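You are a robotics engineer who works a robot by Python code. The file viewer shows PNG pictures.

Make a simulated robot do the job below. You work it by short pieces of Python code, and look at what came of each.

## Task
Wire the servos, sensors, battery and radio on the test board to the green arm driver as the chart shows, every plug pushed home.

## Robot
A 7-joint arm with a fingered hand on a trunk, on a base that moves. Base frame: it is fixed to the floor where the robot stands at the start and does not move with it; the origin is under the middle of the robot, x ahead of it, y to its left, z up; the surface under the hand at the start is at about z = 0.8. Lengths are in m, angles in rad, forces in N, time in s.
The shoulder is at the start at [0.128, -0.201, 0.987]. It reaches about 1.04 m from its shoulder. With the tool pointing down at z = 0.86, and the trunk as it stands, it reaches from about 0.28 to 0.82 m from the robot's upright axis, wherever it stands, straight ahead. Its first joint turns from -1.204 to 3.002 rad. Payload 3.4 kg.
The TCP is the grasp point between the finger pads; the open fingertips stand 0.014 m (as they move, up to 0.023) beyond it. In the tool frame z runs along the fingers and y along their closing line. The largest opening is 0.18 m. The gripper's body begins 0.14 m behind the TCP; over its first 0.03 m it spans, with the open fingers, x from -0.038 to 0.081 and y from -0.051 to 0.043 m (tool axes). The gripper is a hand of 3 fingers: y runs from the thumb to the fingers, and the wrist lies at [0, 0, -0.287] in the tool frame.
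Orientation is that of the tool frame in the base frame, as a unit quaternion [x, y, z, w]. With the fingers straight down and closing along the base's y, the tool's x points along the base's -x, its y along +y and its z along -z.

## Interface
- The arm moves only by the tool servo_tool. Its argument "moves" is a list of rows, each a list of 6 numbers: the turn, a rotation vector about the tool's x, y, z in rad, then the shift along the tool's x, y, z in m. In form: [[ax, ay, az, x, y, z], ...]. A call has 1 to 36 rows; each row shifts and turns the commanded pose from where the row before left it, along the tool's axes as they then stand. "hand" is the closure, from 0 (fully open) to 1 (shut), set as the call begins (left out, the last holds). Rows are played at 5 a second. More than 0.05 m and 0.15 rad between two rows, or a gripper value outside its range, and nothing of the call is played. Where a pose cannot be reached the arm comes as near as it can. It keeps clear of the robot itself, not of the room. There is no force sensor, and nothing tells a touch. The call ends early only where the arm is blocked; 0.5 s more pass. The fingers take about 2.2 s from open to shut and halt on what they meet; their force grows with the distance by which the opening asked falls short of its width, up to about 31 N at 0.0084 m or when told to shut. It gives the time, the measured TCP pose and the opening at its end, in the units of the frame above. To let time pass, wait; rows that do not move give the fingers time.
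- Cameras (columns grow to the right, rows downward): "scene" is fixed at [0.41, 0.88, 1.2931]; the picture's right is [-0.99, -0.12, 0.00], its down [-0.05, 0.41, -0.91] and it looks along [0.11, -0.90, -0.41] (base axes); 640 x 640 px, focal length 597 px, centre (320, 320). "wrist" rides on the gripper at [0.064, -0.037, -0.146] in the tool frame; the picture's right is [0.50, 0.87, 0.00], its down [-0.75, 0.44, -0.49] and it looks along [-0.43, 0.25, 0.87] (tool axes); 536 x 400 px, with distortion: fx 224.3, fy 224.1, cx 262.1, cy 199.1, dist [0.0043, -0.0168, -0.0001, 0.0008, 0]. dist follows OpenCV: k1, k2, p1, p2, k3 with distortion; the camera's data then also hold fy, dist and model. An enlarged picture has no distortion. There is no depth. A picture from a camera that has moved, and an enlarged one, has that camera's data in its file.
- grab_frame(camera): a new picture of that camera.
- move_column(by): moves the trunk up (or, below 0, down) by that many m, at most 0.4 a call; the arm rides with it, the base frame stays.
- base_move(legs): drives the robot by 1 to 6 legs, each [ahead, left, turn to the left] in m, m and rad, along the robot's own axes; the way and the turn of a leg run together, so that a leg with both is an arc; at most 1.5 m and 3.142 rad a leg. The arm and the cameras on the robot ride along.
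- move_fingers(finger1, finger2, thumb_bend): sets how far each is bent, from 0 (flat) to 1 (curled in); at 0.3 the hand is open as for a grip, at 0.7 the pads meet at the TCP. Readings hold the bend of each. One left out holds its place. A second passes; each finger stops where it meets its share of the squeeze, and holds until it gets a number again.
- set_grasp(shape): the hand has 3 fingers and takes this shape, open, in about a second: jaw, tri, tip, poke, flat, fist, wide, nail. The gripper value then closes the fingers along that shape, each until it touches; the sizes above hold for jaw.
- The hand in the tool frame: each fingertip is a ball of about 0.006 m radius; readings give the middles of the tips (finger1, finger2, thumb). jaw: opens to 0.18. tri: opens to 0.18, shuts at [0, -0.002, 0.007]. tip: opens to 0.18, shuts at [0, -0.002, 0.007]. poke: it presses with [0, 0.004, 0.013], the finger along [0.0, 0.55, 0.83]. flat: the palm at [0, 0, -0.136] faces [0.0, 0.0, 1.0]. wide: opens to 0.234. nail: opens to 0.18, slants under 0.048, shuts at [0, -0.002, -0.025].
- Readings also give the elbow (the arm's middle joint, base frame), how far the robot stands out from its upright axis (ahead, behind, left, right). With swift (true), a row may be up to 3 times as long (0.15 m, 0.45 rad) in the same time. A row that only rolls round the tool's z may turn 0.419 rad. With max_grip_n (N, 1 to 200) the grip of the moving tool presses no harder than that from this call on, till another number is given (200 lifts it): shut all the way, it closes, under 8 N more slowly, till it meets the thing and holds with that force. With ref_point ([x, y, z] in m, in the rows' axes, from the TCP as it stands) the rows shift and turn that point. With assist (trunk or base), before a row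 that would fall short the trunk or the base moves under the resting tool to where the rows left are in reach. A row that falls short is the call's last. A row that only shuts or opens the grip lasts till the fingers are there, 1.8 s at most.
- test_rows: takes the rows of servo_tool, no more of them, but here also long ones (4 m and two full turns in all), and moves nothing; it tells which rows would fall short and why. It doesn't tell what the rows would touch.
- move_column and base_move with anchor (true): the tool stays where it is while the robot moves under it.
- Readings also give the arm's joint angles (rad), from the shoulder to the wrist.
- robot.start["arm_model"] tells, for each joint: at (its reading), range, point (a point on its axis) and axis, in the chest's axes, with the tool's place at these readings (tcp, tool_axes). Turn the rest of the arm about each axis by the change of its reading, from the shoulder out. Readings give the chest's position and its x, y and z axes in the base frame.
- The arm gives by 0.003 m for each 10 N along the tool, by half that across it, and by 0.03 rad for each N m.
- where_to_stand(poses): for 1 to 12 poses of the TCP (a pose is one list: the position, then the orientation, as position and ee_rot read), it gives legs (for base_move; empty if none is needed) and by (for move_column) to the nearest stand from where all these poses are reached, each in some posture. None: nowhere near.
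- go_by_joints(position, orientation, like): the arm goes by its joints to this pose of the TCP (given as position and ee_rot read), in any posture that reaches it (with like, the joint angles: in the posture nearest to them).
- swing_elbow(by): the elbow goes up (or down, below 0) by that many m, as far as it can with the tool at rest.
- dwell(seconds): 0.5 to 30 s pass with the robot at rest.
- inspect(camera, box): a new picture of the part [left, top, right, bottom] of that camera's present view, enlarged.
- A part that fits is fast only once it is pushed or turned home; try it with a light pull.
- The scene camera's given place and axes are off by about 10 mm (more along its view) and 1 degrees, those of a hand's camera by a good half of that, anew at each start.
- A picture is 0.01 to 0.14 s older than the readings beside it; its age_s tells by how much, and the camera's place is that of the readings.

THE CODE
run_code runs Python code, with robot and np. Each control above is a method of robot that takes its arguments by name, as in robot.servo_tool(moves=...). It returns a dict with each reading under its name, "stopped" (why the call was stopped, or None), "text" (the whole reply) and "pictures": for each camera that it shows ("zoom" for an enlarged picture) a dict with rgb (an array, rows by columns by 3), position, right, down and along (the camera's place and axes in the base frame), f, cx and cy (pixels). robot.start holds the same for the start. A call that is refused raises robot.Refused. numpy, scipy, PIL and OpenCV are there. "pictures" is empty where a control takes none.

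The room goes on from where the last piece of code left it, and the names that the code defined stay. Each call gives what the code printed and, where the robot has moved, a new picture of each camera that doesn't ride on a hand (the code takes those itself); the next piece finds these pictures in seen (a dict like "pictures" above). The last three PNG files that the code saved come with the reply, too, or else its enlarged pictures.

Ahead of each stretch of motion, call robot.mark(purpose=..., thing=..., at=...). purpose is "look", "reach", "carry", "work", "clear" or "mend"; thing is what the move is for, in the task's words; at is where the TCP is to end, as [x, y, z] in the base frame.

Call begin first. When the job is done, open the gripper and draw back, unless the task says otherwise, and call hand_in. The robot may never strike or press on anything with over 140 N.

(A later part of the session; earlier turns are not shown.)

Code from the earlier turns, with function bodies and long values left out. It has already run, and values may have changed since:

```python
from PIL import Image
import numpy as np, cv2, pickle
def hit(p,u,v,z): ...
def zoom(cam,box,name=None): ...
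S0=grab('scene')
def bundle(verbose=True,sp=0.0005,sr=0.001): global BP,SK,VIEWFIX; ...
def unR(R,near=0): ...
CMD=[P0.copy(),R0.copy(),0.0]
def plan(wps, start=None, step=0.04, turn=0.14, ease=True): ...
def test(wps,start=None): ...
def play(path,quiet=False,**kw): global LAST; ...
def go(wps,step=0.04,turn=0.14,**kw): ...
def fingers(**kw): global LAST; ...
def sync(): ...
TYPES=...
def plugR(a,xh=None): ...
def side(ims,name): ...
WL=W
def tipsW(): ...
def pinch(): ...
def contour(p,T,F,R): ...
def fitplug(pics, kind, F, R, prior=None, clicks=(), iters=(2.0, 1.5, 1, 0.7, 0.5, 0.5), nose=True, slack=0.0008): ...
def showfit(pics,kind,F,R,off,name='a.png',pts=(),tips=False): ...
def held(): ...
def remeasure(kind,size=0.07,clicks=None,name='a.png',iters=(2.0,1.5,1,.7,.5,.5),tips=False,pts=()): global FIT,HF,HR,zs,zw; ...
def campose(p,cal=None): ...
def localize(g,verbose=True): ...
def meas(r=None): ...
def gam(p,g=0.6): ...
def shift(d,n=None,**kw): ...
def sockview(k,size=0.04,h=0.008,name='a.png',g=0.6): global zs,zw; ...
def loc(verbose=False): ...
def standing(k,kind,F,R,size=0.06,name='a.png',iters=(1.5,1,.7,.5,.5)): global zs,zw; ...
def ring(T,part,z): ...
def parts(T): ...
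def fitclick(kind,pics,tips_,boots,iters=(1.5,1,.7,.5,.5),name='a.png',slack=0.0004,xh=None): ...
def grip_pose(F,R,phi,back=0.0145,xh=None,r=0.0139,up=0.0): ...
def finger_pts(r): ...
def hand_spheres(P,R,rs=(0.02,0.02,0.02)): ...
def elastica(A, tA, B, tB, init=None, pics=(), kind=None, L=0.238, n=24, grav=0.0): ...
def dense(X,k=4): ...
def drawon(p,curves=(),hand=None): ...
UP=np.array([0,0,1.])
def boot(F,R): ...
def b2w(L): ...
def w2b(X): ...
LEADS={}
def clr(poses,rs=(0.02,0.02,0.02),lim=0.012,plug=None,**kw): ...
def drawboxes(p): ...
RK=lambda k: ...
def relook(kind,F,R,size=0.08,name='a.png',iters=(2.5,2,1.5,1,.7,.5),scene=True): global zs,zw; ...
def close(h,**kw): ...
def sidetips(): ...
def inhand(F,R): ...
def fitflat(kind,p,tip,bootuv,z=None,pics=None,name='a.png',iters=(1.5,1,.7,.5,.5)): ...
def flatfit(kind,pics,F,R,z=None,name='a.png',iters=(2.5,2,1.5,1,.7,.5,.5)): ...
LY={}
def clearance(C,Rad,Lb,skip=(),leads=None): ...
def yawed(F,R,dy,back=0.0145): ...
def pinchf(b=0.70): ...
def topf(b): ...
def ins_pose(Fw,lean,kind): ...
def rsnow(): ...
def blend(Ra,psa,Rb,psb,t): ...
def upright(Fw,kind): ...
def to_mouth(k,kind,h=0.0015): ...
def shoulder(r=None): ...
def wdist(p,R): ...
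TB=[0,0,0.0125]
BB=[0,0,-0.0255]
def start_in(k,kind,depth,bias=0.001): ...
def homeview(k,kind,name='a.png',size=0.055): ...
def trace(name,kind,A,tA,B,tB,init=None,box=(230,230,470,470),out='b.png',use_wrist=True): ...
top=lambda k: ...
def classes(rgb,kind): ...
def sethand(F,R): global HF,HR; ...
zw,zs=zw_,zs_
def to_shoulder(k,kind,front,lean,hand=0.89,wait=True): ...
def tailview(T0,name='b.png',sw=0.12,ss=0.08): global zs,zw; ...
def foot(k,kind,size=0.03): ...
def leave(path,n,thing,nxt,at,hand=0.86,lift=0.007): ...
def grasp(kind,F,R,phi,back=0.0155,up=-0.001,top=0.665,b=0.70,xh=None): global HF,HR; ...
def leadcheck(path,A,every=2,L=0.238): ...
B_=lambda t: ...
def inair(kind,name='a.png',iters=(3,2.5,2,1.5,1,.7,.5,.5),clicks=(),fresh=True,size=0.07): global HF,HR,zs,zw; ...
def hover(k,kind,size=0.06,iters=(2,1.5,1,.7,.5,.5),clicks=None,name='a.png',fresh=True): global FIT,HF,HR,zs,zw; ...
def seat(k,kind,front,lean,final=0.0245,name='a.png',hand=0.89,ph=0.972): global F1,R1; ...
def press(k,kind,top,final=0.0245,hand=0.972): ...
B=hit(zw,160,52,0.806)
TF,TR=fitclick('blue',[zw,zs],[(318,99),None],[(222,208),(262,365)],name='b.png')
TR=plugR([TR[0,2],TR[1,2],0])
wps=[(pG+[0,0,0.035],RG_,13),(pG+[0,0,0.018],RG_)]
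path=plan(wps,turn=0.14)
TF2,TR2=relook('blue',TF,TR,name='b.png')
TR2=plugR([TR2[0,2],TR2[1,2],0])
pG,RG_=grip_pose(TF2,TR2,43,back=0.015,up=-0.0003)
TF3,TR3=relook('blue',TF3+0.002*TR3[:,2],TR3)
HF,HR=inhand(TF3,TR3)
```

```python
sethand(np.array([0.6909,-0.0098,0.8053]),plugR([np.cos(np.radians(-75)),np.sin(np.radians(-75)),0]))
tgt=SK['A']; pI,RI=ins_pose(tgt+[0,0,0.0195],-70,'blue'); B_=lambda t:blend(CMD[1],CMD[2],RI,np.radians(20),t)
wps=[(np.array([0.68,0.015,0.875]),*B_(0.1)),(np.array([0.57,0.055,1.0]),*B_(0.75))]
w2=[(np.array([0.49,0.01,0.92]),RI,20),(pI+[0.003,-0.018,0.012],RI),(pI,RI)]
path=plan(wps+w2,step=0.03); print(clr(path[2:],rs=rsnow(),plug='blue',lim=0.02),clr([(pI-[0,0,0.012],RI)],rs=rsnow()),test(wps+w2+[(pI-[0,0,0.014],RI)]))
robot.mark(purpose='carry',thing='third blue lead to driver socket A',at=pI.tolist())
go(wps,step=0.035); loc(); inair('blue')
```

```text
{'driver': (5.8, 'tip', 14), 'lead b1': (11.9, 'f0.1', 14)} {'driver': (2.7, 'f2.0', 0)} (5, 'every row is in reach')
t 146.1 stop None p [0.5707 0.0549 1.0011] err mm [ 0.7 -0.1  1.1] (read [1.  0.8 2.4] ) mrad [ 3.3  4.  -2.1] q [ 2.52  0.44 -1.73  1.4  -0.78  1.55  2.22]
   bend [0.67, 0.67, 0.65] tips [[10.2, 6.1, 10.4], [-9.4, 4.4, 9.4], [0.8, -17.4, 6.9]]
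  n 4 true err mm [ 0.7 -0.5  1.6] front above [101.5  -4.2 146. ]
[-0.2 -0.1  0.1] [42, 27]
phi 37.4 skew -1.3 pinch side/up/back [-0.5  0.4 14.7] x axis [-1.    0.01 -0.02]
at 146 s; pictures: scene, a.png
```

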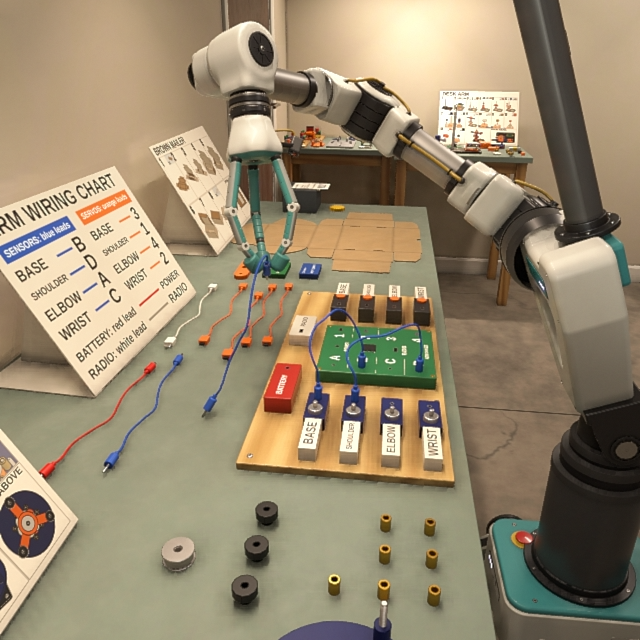

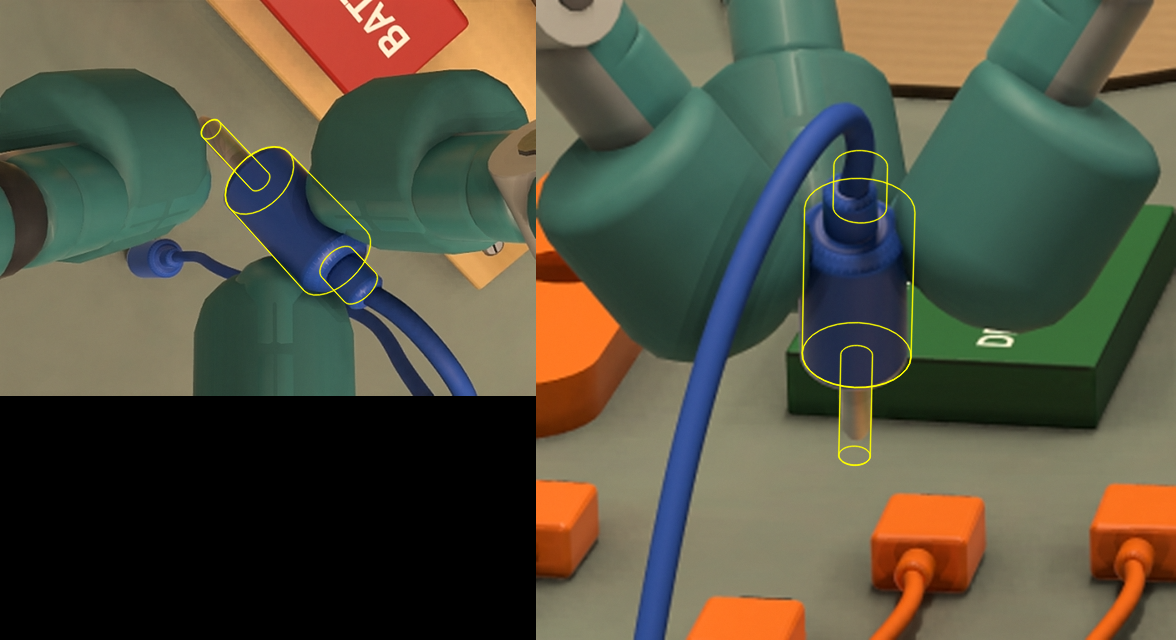

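```python
import inspect as _I
print(TYPES)
inair('blue',fresh=False,iters=(1,.7,.5,.5),clicks=[('s',TB,(319,430)),('s',BB,(316,197)),('w',TB,(207,126)),('w',BB,(366,292))])
```

```text
{'blue': {'round': True, 'w': 0.012, 't': 0.012, 'L': 0.02, 'nw': 0.0035, 'nt': 0.0035, 'nl': 0.014}, 'red': {'round': True, 'w': 0.013, 't': 0.013, 'L': 0.02, 'nw': 0.0055, 'nt': 0.0055, 'nl': 0.01}, 'orange': {'round': False, 'w': 0.016, 't': 0.009, 'L': 0.02, 'nw': 0.0095, 'nt': 0.004, 'nl': 0.007}, 'white': {'round': False, 'w': 0.016, 't': 0.009, 'L': 0.02, 'nw': 0.012, 'nt': 0.0045, 'nl': 0.012}}
[ 0.  -0.2  0.3] [48, 13]
phi 47.4 skew 2.2 pinch side/up/back [ 0.3  2.7 15.2] x axis [-1.   -0.03  0.03]
at 146 s; pictures: a.png
```

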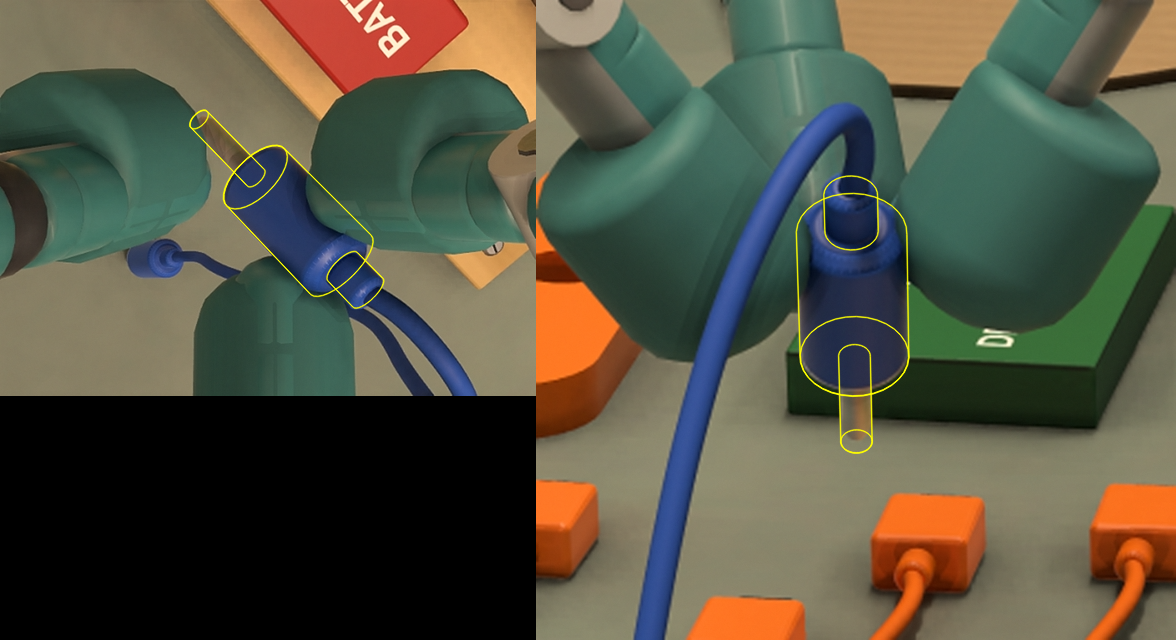

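```python
sync(); print(CMD[0],np.degrees(CMD[2]))
pI,RI=ins_pose(tgt+[0,0,0.0195],-70,'blue'); print(pI, np.degrees(unR(RI,CMD[2])[1]))
wps=[(np.array([0.49,0.01,0.92]),RI,20),(pI+[0.003,-0.018,0.012],RI),(pI,RI)]
path=plan(wps,step=0.03); print(len(path),test(wps)); print(clr(path,rs=rsnow(),plug='blue'))
a=zoom('scene',[100,150,540,590],'b.png')
```

```text
[0.5707 0.0545 1.0016] 18.847578971946522
[0.4716 0.0487 0.872 ] 20.841799900619083
8 (2, 'every row is in reach')
{'driver': (5.8, 'tip', 7)}
at 146 s; pictures: scene, b.png
```

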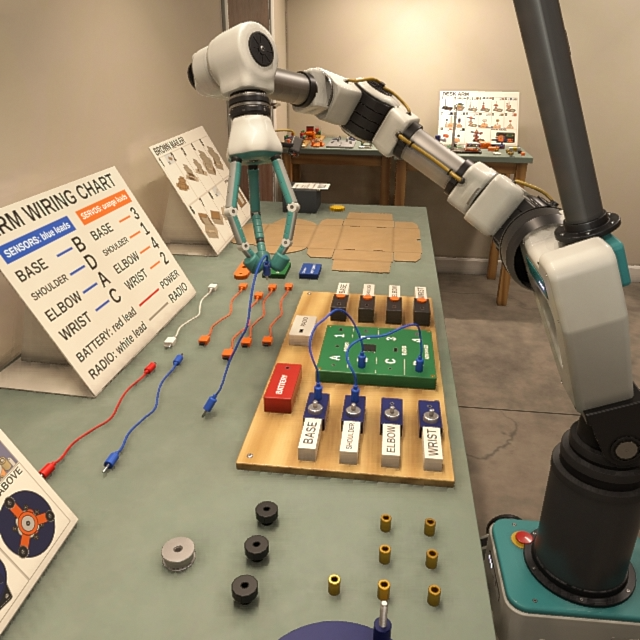

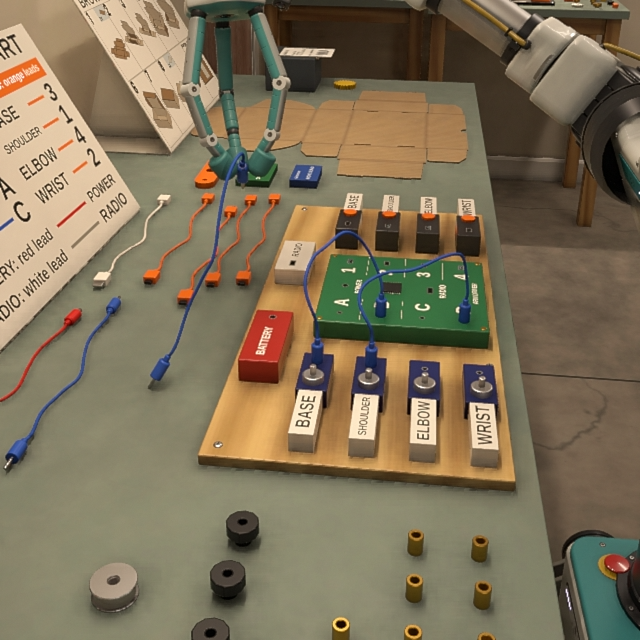

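```python
wps=[(np.array([0.497,0.022,0.922]),RI,20),(pI+[0.003,-0.015,0.012],RI),(pI,RI)]
path=plan(wps,step=0.03); print(clr(path,rs=rsnow(),plug='blue'))
robot.mark(purpose='carry',thing='blue lead plug to driver socket A',at=pI.tolist())
play(path); hover('A','blue')
```

```text
{'driver': (5.8, 'tip', 7)}
t 148.3 stop None p [0.4741 0.0492 0.8708] err mm [ 2.6  0.5 -1.2] (read [ 2.8  0.2 -1.5] ) mrad [-4.  -5.8 -0.4] q [ 2.13  0.88 -1.68  2.   -0.81  1.    2.12]
   bend [0.67, 0.67, 0.65] tips [[10.2, 6.1, 10.4], [-9.4, 4.4, 9.4], [0.8, -17.4, 6.9]]
  n 6 true err mm [ 1.8  0.5 -1.6] front above [ 1.9  0.4 17.8]
phi 50.3 skew 7.5 pinch side/up/back [-0.4  2.7 14.7] x axis [-0.99 -0.1   0.09]
tip offset [-0.4 -2.1  4.4] top leans [3.6 4.7]  [38, 39] off [-0.5 -0.  -0. ]
at 148 s; pictures: scene, a.png
```

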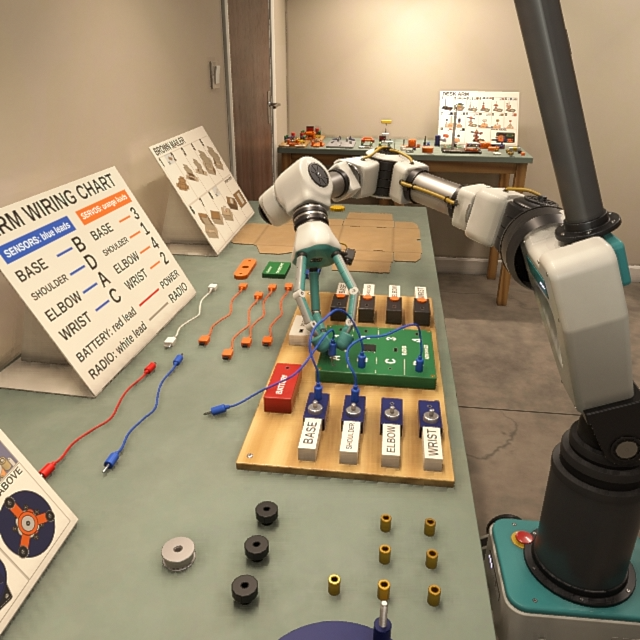

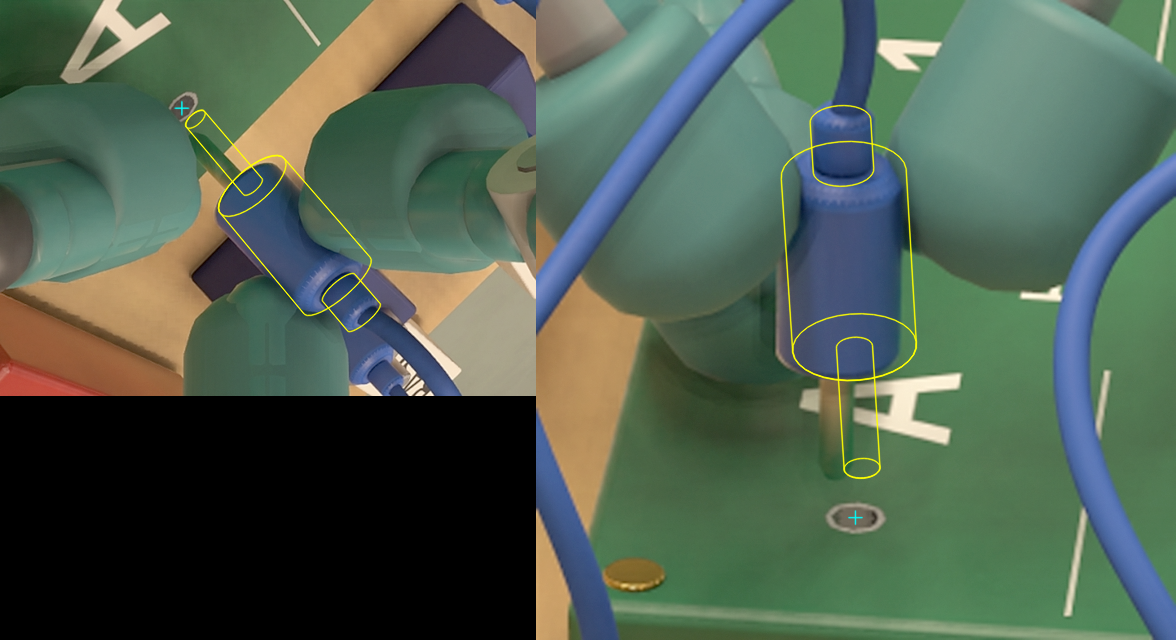

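```python
hover('A','blue',fresh=False,iters=(1,.7,.5,.5),clicks=[('s',TB,(301,463)),('s',BB,(309,118)),('w',TB,(196,138)),('w',BB,(365,315))])
```

```text
phi 48.7 skew 3.0 pinch side/up/back [ 0.1  2.6 14.7] x axis [-1.   -0.04  0.04]
tip offset [ 1.8 -0.5  4.2] top leans [-0.1  1.7]  [39, 29] off [ 0.2  0.  -0. ]
at 148 s; pictures: a.png
```

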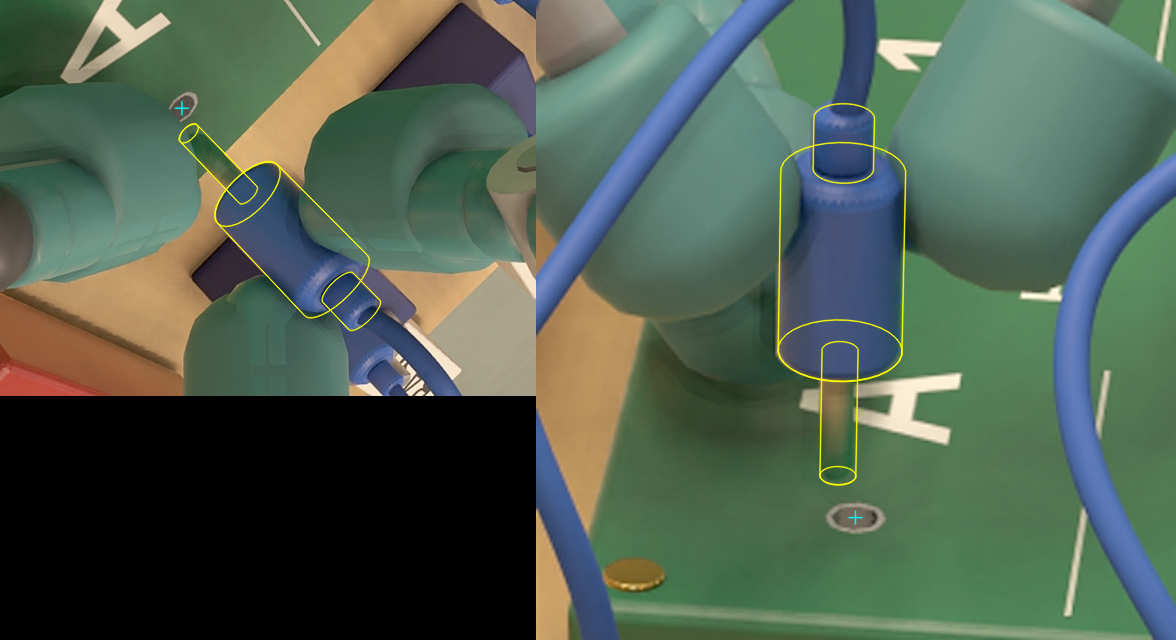

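```python
robot.mark(purpose='work',thing='blue lead plug into driver socket A',at=(CMD[0]+[-0.002,0,-0.012]).tolist())
start_in('A','blue',0.008); loc(); F,R=held(); F1,R1=standing('A','blue',SK['A']+[0,0,0.007],R)
```

```text
t 149.7 stop None p [0.4743 0.0478 0.8593] err mm [ 2.5 -0.9  1.2] (read [0.9 0.4 1.7] ) mrad [ 0.9  0.5 -3.6] q [ 2.11  0.88 -1.69  2.01 -0.82  0.98  2.11]
   bend [0.67, 0.67, 0.65] tips [[11.1, 7.3, 9.9], [-10.4, 5.5, 9.8], [0.8, -17.4, 6.9]]
  n 6 true err mm [0.1 0.6 1.3] front above [0.4 0.1 7.3]
front [-0.4  0.5  9.2] top leans deg [0.5 2.8] [21, 9]
at 150 s; pictures: scene, a.png
```

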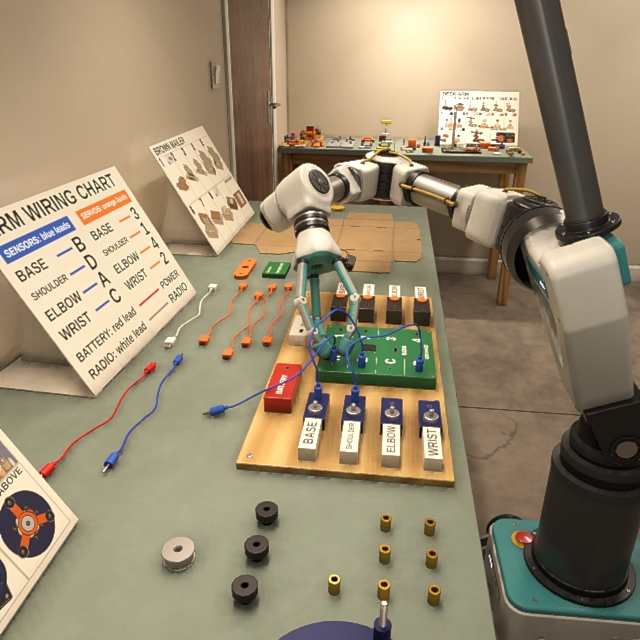

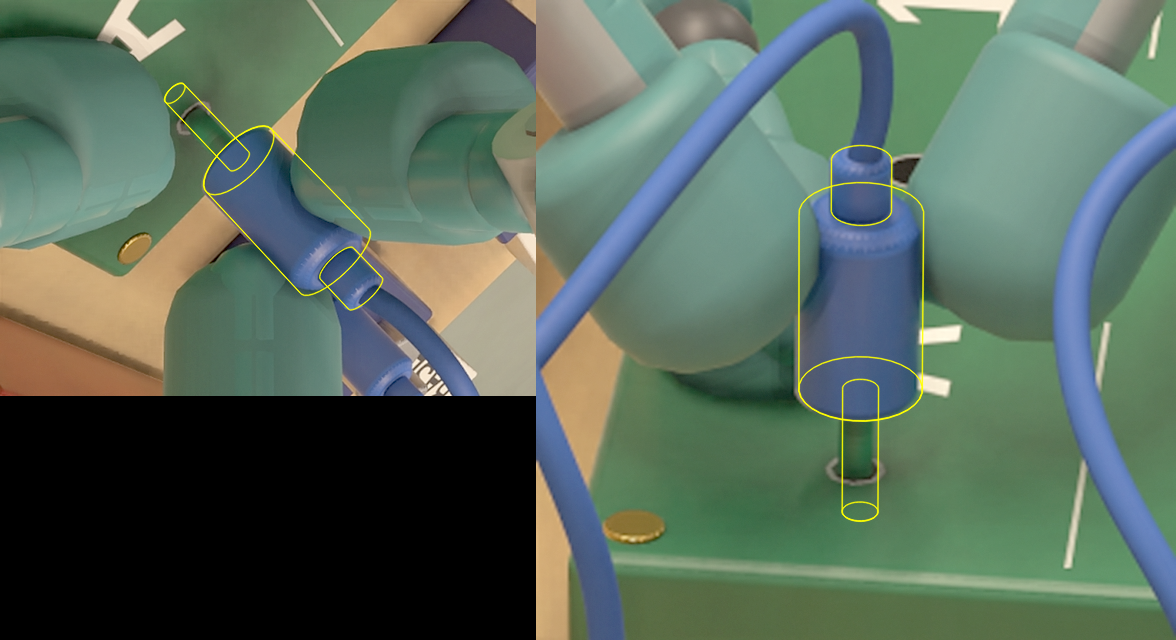

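```python
robot.mark(purpose='work',thing='press blue plug home in socket A',at=(SK['A']+[0,0,0.03]).tolist())
seat('A','blue',0.009,-70,final=0.022,ph=0.985)
Image.fromarray(foot('A','blue')).save('c.png')
```

```text
t 151.9 stop None p [0.4671 0.0608 0.8789] err mm [ 0.1 -0.6  0.3] (read [-0.1 -0.5  2.2] ) mrad [5.  2.1 2.6] q [ 2.58  0.32 -1.82  1.82 -0.98  1.42  2.59]
   bend [0.65, 0.65, 0.66] tips [[13.6, 8.4, 7.0], [-15.3, 9.4, 6.4], [0.0, -16.4, 7.4]]
  n 5 true err mm [-1.  -0.2  0.4] front above [-0.5 -4.3 23. ]
front [-0.5  0.4  8.9] top leans deg [-2.4  2.5] [24, 10]
t 154.1 stop None p [0.4663 0.0627 0.8636] err mm [-0.4  0.9  7.2] (read [-1.4  0.7  7.7] ) mrad [ 1.4 -2.4 -2.7] q [ 2.56  0.31 -1.83  1.83 -1.01  1.39  2.61]
   bend [0.7, 0.69, 0.7] tips [[5.3, 1.9, 6.8], [-6.9, 5.6, 7.7], [-0.3, -5.6, 7.5]]
  n 6 true err mm [-1.2  0.3  7.6] front above [-1.1 -3.4  8. ]
tcp over socket [-1.6  0.7 29.6]
at 154 s; pictures: scene, b.png, a.png, c.png
```

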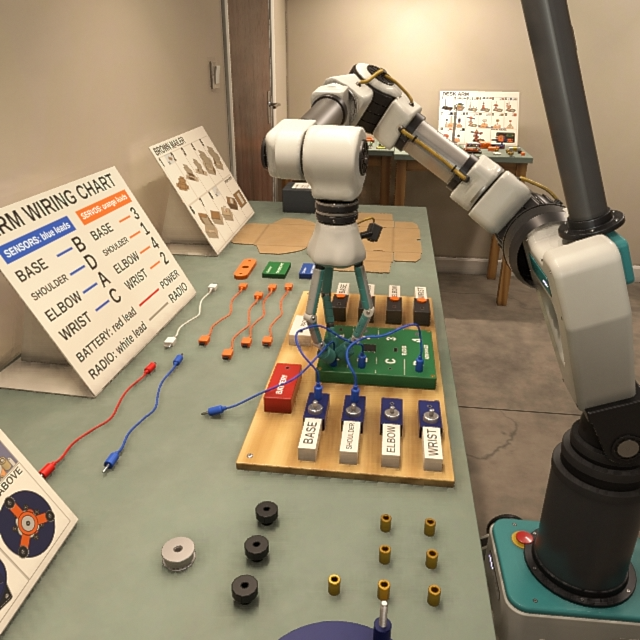

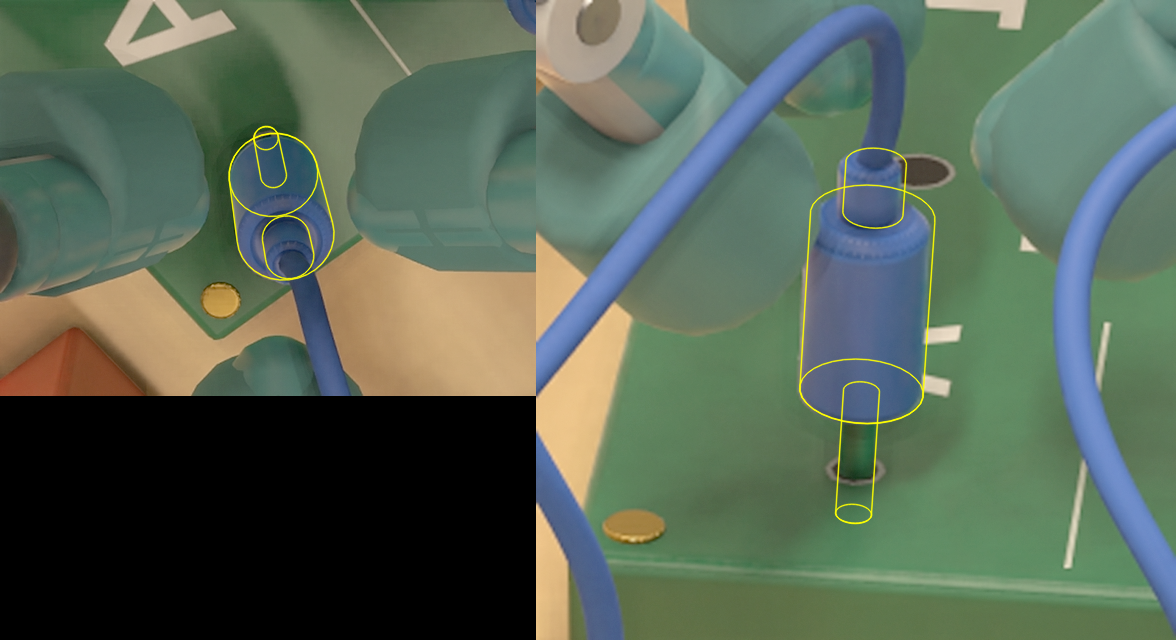

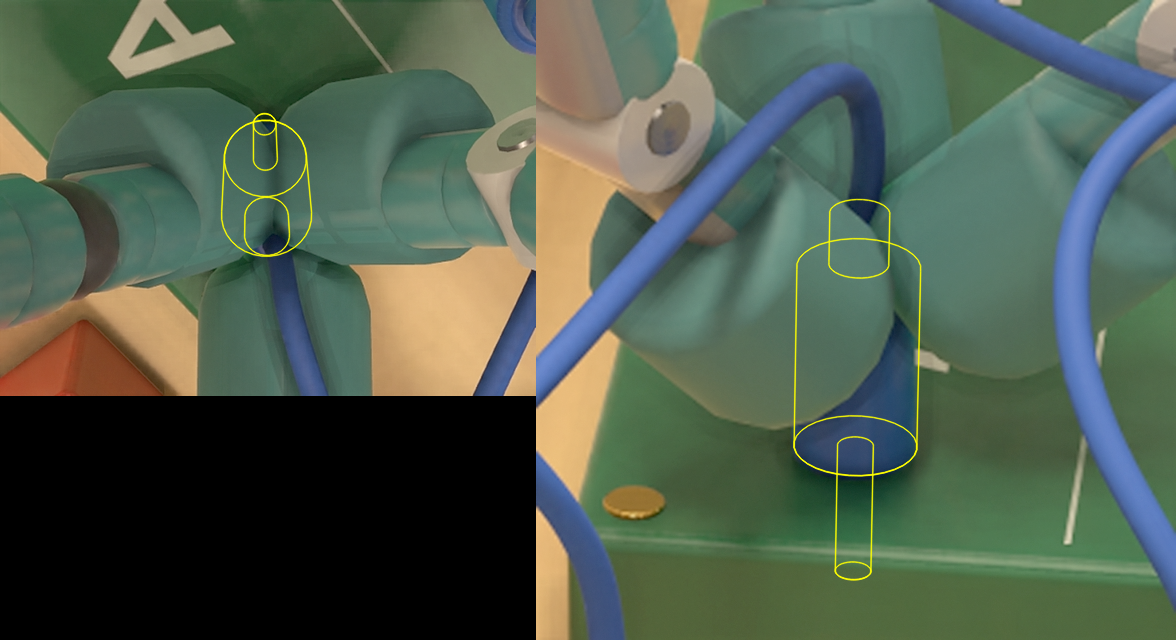

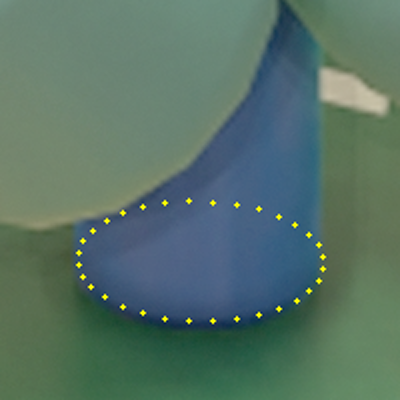

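```python
a=zoom('scene',[190,270,390,470]); side([WL['rgb'],a['rgb']],'a.png')
T0=hit(S0,214,411,0.808); print(T0)
tailview(T0,'b.png')
```

```text
[0.6306 0.1689 0.808 ]
at 154 s; pictures: a.png, b.png
```

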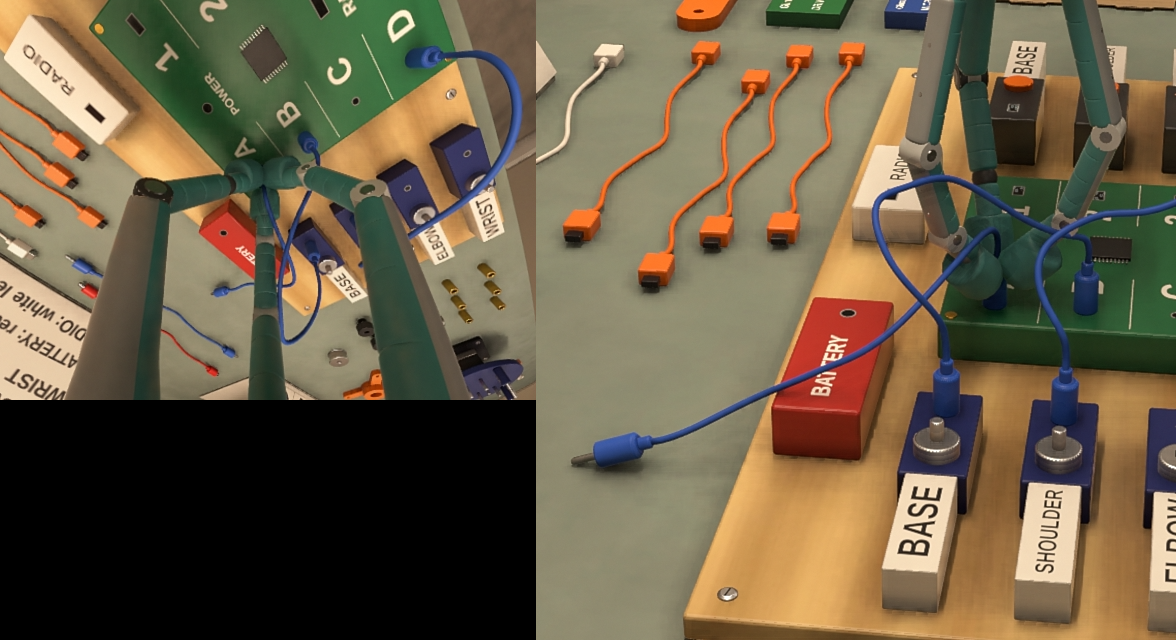

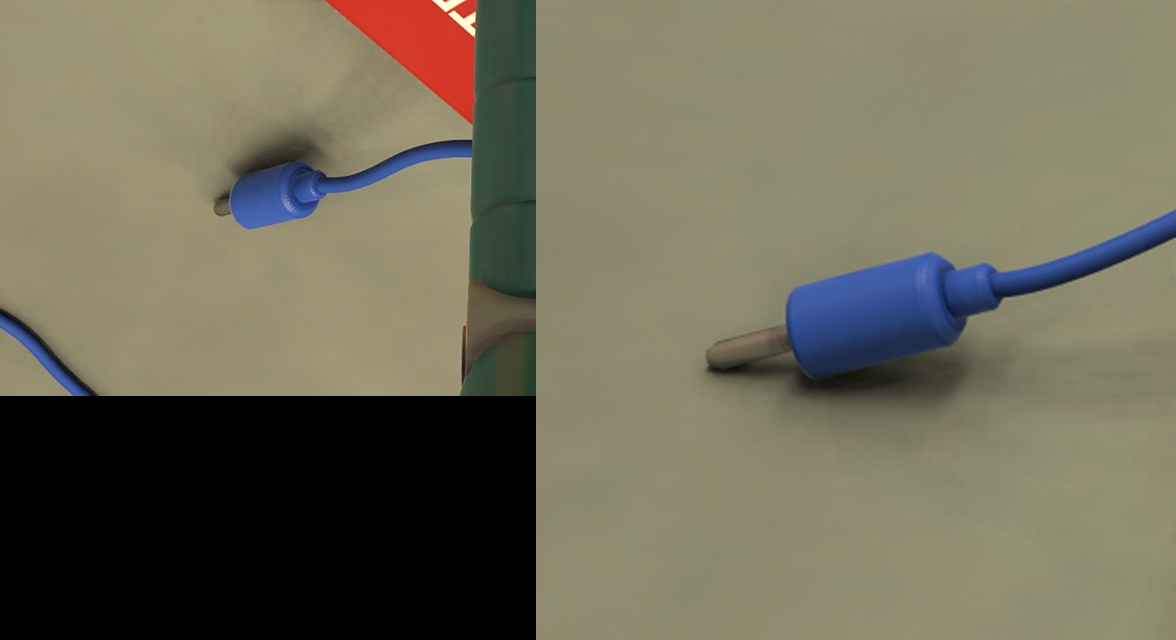

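```python
F2,R2=fitclick('blue',[zw,zs],[(221,207),(184,355)],[(323,183),(461,285)])
print(np.linalg.norm((F2-SK['A'])[:2]))
```

```text
F [0.6363 0.1692 0.8059] head 1.3 pitch down 18.8 x [-0.023   0.9997  0.0009] off [0.2 0.  0.1] [38, 103]
0.2006496252620831
at 154 s; pictures: a.png
```

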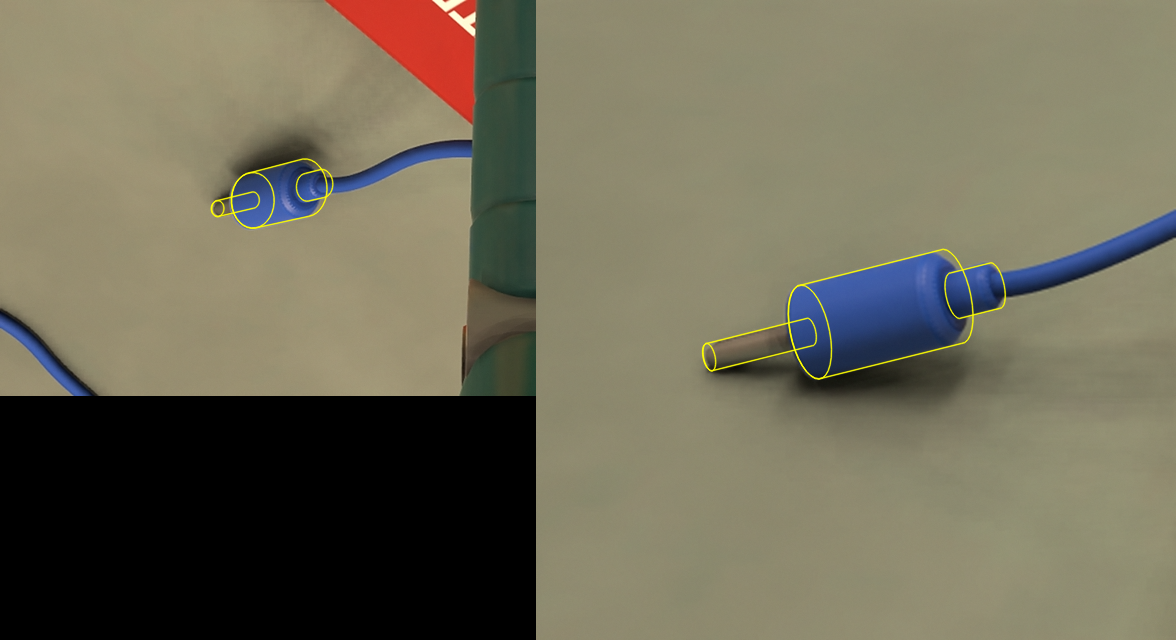

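```python
K=0
pG,RG=grip_pose(F2,R2,42,back=0.015,r=0.0139); RG=RG@RK(K)
print(pG,np.degrees(unR(RG,CMD[2])[1]),wdist(pG,RG))
print(clr([(pG,RG)],rs=(0.019,0.019,0.019),lim=0.02))
c=CMD[0].copy()
Rm,pm=blend(CMD[1],CMD[2],RG,np.radians(91),0.5)
wps=[(c+[0.004,-0.012,0.035],CMD[1]),(np.array([0.52,0.06,0.935]),*blend(CMD[1],CMD[2],RG,np.radians(91),0.25)),(np.array([0.595,0.145,0.885]),*blend(CMD[1],CMD[2],RG,np.radians(91),0.85)),(pG+[0,0,0.02],RG,91)]
path=plan(wps,start=(c+[0,0,0.007],CMD[1],CMD[2])); print(len(path),test(wps)); print(clr(path[2:],rs=(0.019,0.019,0.019),lim=0.02))
HFs,HRs=HF,HR
HF,HR=RG.T@(F2-pG),RG.T@R2
for ln in (90,110,135,160,180):
    p_,R_=ins_pose(SK['nEL']+[0,0,0.007],ln,'blue'); print(ln,round(wdist(p_,R_),3),clr([(p_,R_)],rs=(0.012,0.012,0.0174),lim=0.015))
```

```text
[0.6248 0.1689 0.8202] 91.33299110574076 0.5187065902808959
{'table': (3.3, 'f0.0', 0), 'battery': (19.2, 'f0.1', 0)}
12 (4, 'every row is in reach')
{'lead b1': (12.6, 'f0.1', 0)}
90 0.62 {'sensor': (-0.5, 'f2.0', 0), 'knob': (-6.2, 'f2.0', 0), 'shaft': (-6.2, 'f2.0', 0), 'nlabel': (2.0, 'f2.1', 0)}
110 0.584 {'sensor': (-0.5, 'f2.0', 0), 'knob': (-6.2, 'f2.0', 0), 'shaft': (1.1, 'f2.0', 0), 'nlabel': (5.0, 'f2.0', 0)}
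135 0.52 {'sensor': (-0.5, 'f2.0', 0), 'knob': (-3.7, 'f2.1', 0), 'shaft': (1.7, 'f2.1', 0), 'nlabel': (4.0, 'f2.1', 0)}
160 0.44 {'sensor': (0.3, 'f2.0', 0), 'knob': (-3.5, 'f2.1', 0), 'shaft': (0.7, 'f2.1', 0)}
180 0.372 {'sensor': (0.8, 'f2.0', 0), 'knob': (10.6, 'f0.0', 0), 'shaft': (10.9, 'f0.0', 0)}
at 154 s; pictures: scene
```

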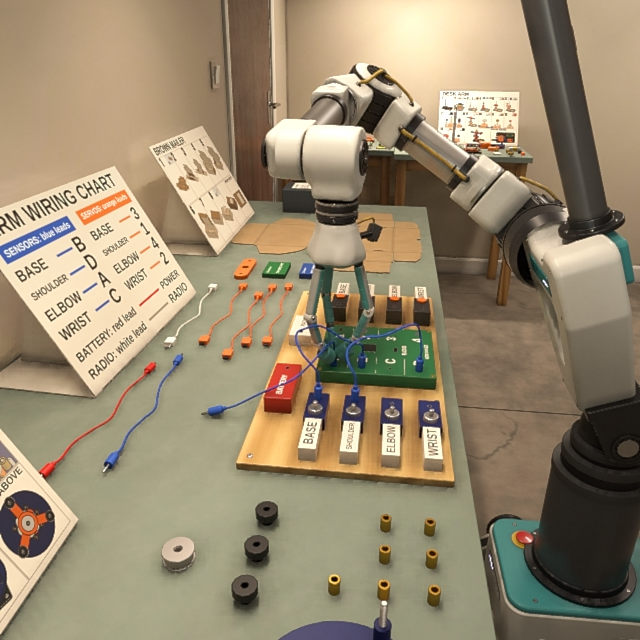

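```python
tgt=SK['nEL']
leave(path,3,'blue plug in socket A','other plug of the ELBOW sensor lead',pG,hand=0.865)
F2,R2=relook('blue',F2,R2,iters=(4,3,2.5,2,1.5,1,.7,.5))
Image.fromarray(np.hstack([foot(k,'blue') for k in ('A','B','nBASE')])).save('c.png')
```

```text
t 157.9 stop None p [0.6252 0.1673 0.8404] err mm [ 0.4 -1.6  0.2] (read [ 0.4 -0.8  1.5] ) mrad [-5.1 -0.3 -3.3] q [ 2.5   0.02 -1.83  1.58 -1.53  1.31  1.53]
   bend [0.64, 0.64, 0.64] tips [[17.5, 10.3, 7.2], [-14.9, 10.4, 7.3], [0.4, -18.4, 7.4]]
  n 1 true err mm [-0.8 -2.1  0.4] front above [258.2   7.3  -6.1]
F [0.6361 0.1693 0.8053] moved [-0.2  0.1 -0.5] head 1.6 pitch down 19.2 x [-0.0271  0.9996  0.0026] off [ 0.7 -0.   0.4] [71, 53]
at 158 s; pictures: scene, a.png, c.png
```

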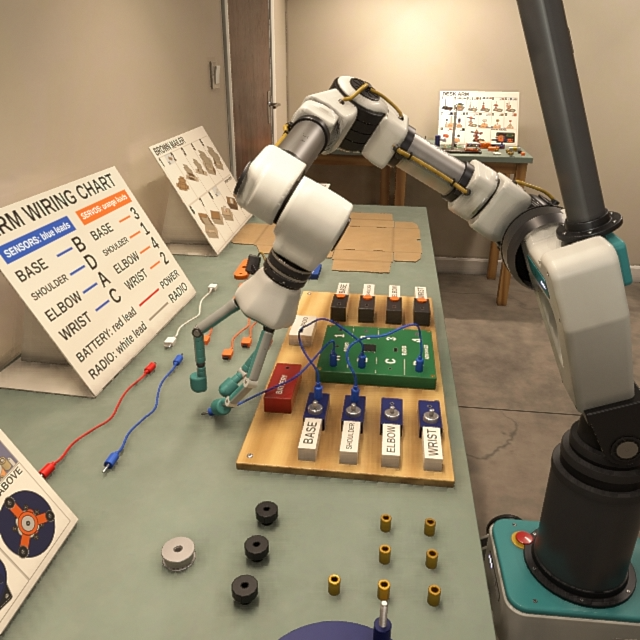

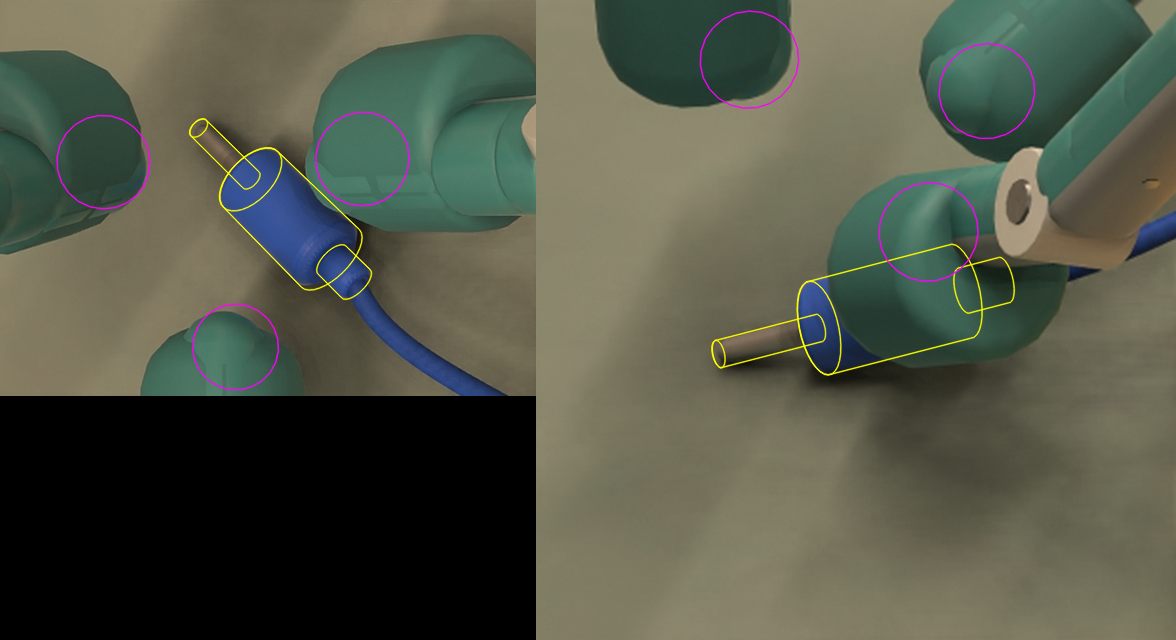

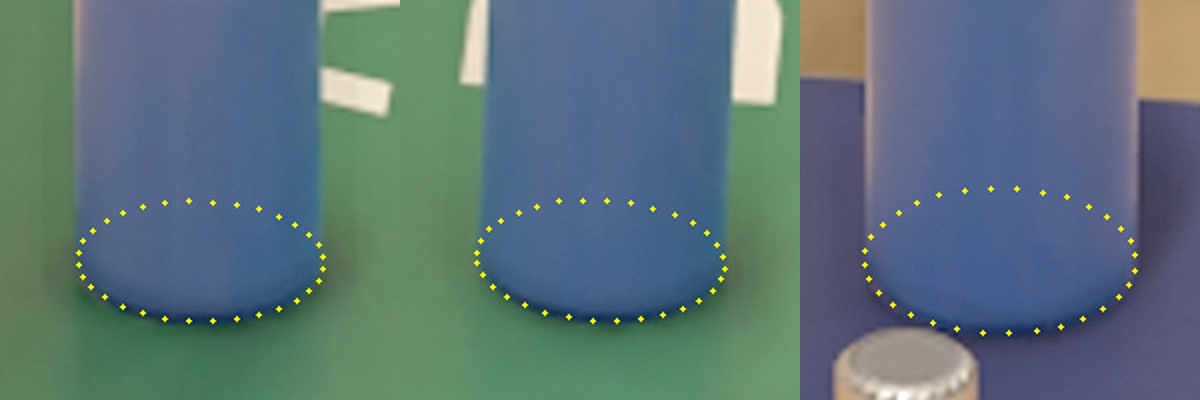

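```python
a=zoom('scene',[270,290,400,420]); side([WL['rgb'],a['rgb']],'a.png')
print(LEADS['b1'].round(3))
```

```text
[[0.481 0.157 0.858]
 [0.482 0.157 0.868]
 [0.483 0.156 0.877]
 [0.486 0.155 0.887]
 [0.49  0.154 0.896]
 [0.492 0.151 0.905]
 [0.493 0.146 0.913]
 [0.493 0.139 0.92 ]
 [0.491 0.131 0.925]
 [0.488 0.122 0.929]
 [0.485 0.113 0.931]
 [0.48  0.105 0.933]
 [0.475 0.097 0.935]
 [0.47  0.089 0.938]
 [0.463 0.081 0.938]
 [0.457 0.074 0.936]
 [0.45  0.068 0.931]
 [0.445 0.064 0.924]
 [0.441 0.06  0.915]
 [0.437 0.059 0.907]
 [0.432 0.058 0.898]
 [0.429 0.059 0.889]
 [0.426 0.06  0.879]
 [0.424 0.062 0.87 ]
 [0.423 0.062 0.86 ]]
at 158 s; pictures: a.png
```

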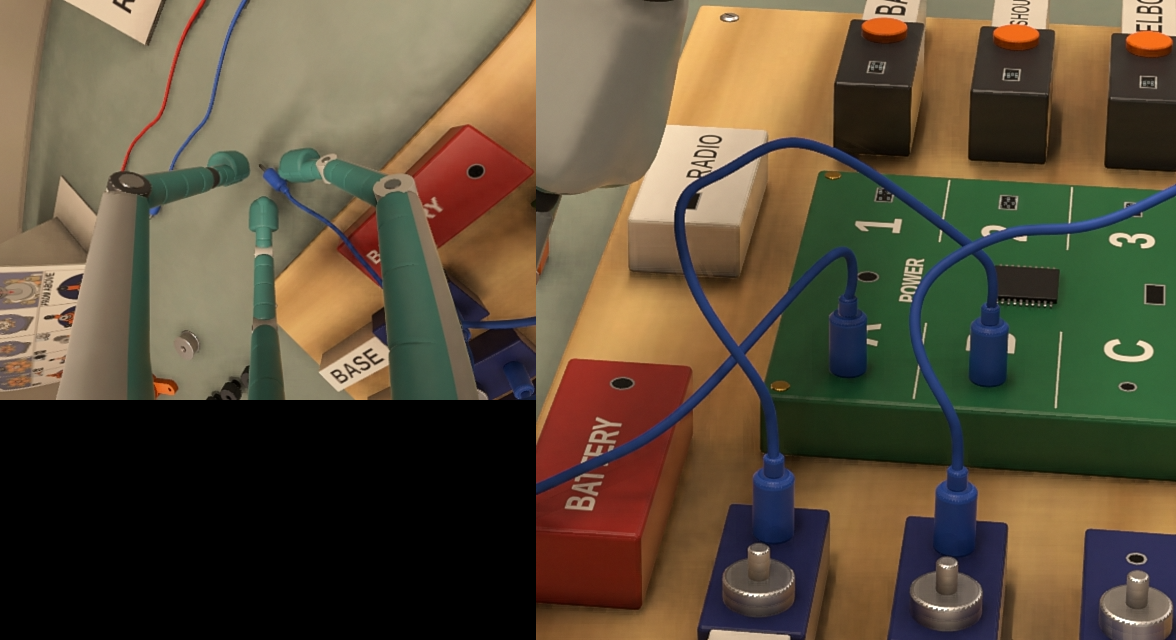

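```python
robot.mark(purpose='reach',thing='other plug of the ELBOW sensor lead',at=pG.tolist())
grasp('blue',F2,R2,42,back=0.015,up=0.0,top=0.658)
```

```text
t 160.3 stop None p [0.6257 0.169  0.819 ] err mm [ 1.   0.  -0.8] (read [2.  0.7 0.3] ) mrad [-4.6 -6.7  0.3] q [ 2.47  0.01 -1.85  1.59 -1.56  1.28  1.55]
   bend [0.69, 0.68, 0.65] tips [[9.3, 2.9, 9.3], [-10.0, 3.0, 9.1], [0.4, -18.6, 7.1]]
  n 1 true err mm [ 1.9  0.1 -1.1] front above [260.8   9.7 -28. ]
F [0.6408 0.1696 0.8061] moved [2.8 0.3 1.4] head 0.4 pitch down 20.4 x [-0.0094  0.9999 -0.0048] off [ 0.1 -0.   0.1] [38, 49]
phi 40.3 skew 1.0 pinch side/up/back [ 0.1 -1.3 12.6] x axis [-1.   -0.02  0.01]
at 160 s; pictures: scene, a.png
```

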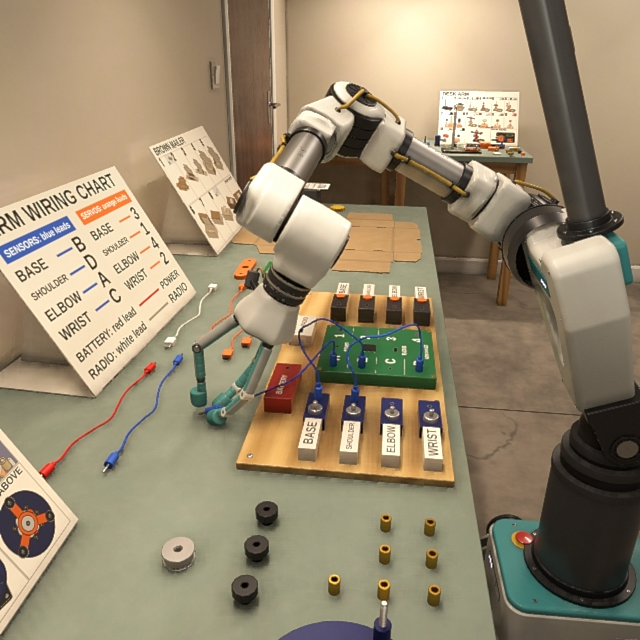

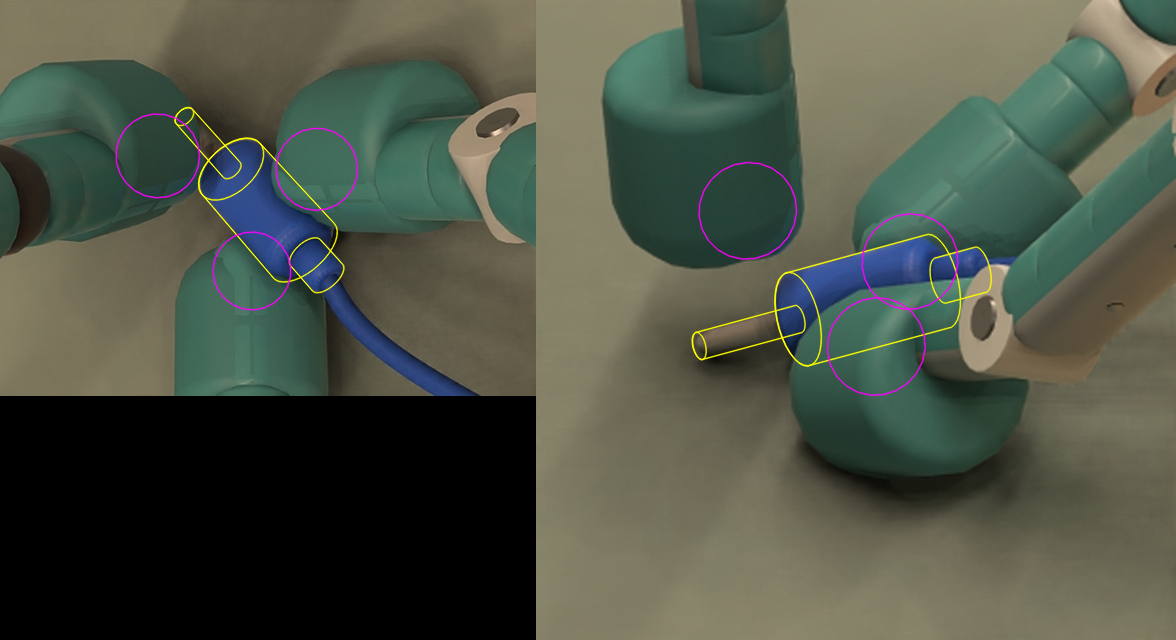

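```python
init=LEADS['b1']+np.sin(np.linspace(0,np.pi,len(LEADS['b1'])))[:,None]*np.array([0.03,0.005,-0.008])
trace('b1','blue',top('nBASE'),UP,top('B'),UP,init=init,box=(270,290,400,420),use_wrist=False); print(LEADS['b1'][::3].round(3))
sync(); pI,RI=ins_pose(tgt+[0,0,0.0195],180,'blue'); c=CMD[0].copy(); R0_=CMD[1].copy(); ps0=CMD[2]
B=lambda t:blend(R0_,ps0,RI,np.radians(270),t)
wps=[(c+[-0.005,0,0.03],R0_),(np.array([0.575,0.175,0.925]),*B(0.15)),(np.array([0.50,0.175,0.985]),*B(0.42)),(np.array([0.42,0.17,0.985]),*B(0.72)),(np.array([0.372,0.162,0.945]),*B(0.93)),(pI+[0,0,0.02],RI,270),(pI,RI,270)]
path=plan(wps,step=0.035); print(len(path),test(wps)); print(clr(path[2:],rs=rsnow(),plug='blue',lim=0.02)); print(leadcheck(path,top('A')))
print([round(wdist(p,R),2) for p,R,_ in path[::3]])
```

```text
Traceback (most recent call last):
  File "code128", line 2, in <module>
    trace('b1','blue',top('nBASE'),UP,top('B'),UP,init=init,box=(270,290,400,420),use_wrist=False); print(LEADS['b1'][::3].round(3))
    ~~~~~^^^^^^^^^^^^^^^^^^^^^^^^^^^^^^^^^^^^^^^^^^^^^^^^^^^^^^^^^^^^^^^^^^^^^^^^^^^^^^^^^^^^^^^^^
  File "code73", line 5, in trace
    LEADS[name]=elastica(A,tA,B,tB,init=init,pics=pics,kind=kind)
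                ~~~~~~~~^^^^^^^^^^^^^^^^^^^^^^^^^^^^^^^^^^^^^^^^^
  File "code44", line 22, in elastica
    X=CubicSpline(t,K,bc_type=((1,tA),(1,-tB)))(s[:,0]*t[-1])
      ~~~~~~~~~~~^^^^^^^^^^^^^^^^^^^^^^^^^^^^^^
ValueError: `x` must be strictly increasing sequence.
at 160 s; pictures: 1647_zoom.png
```

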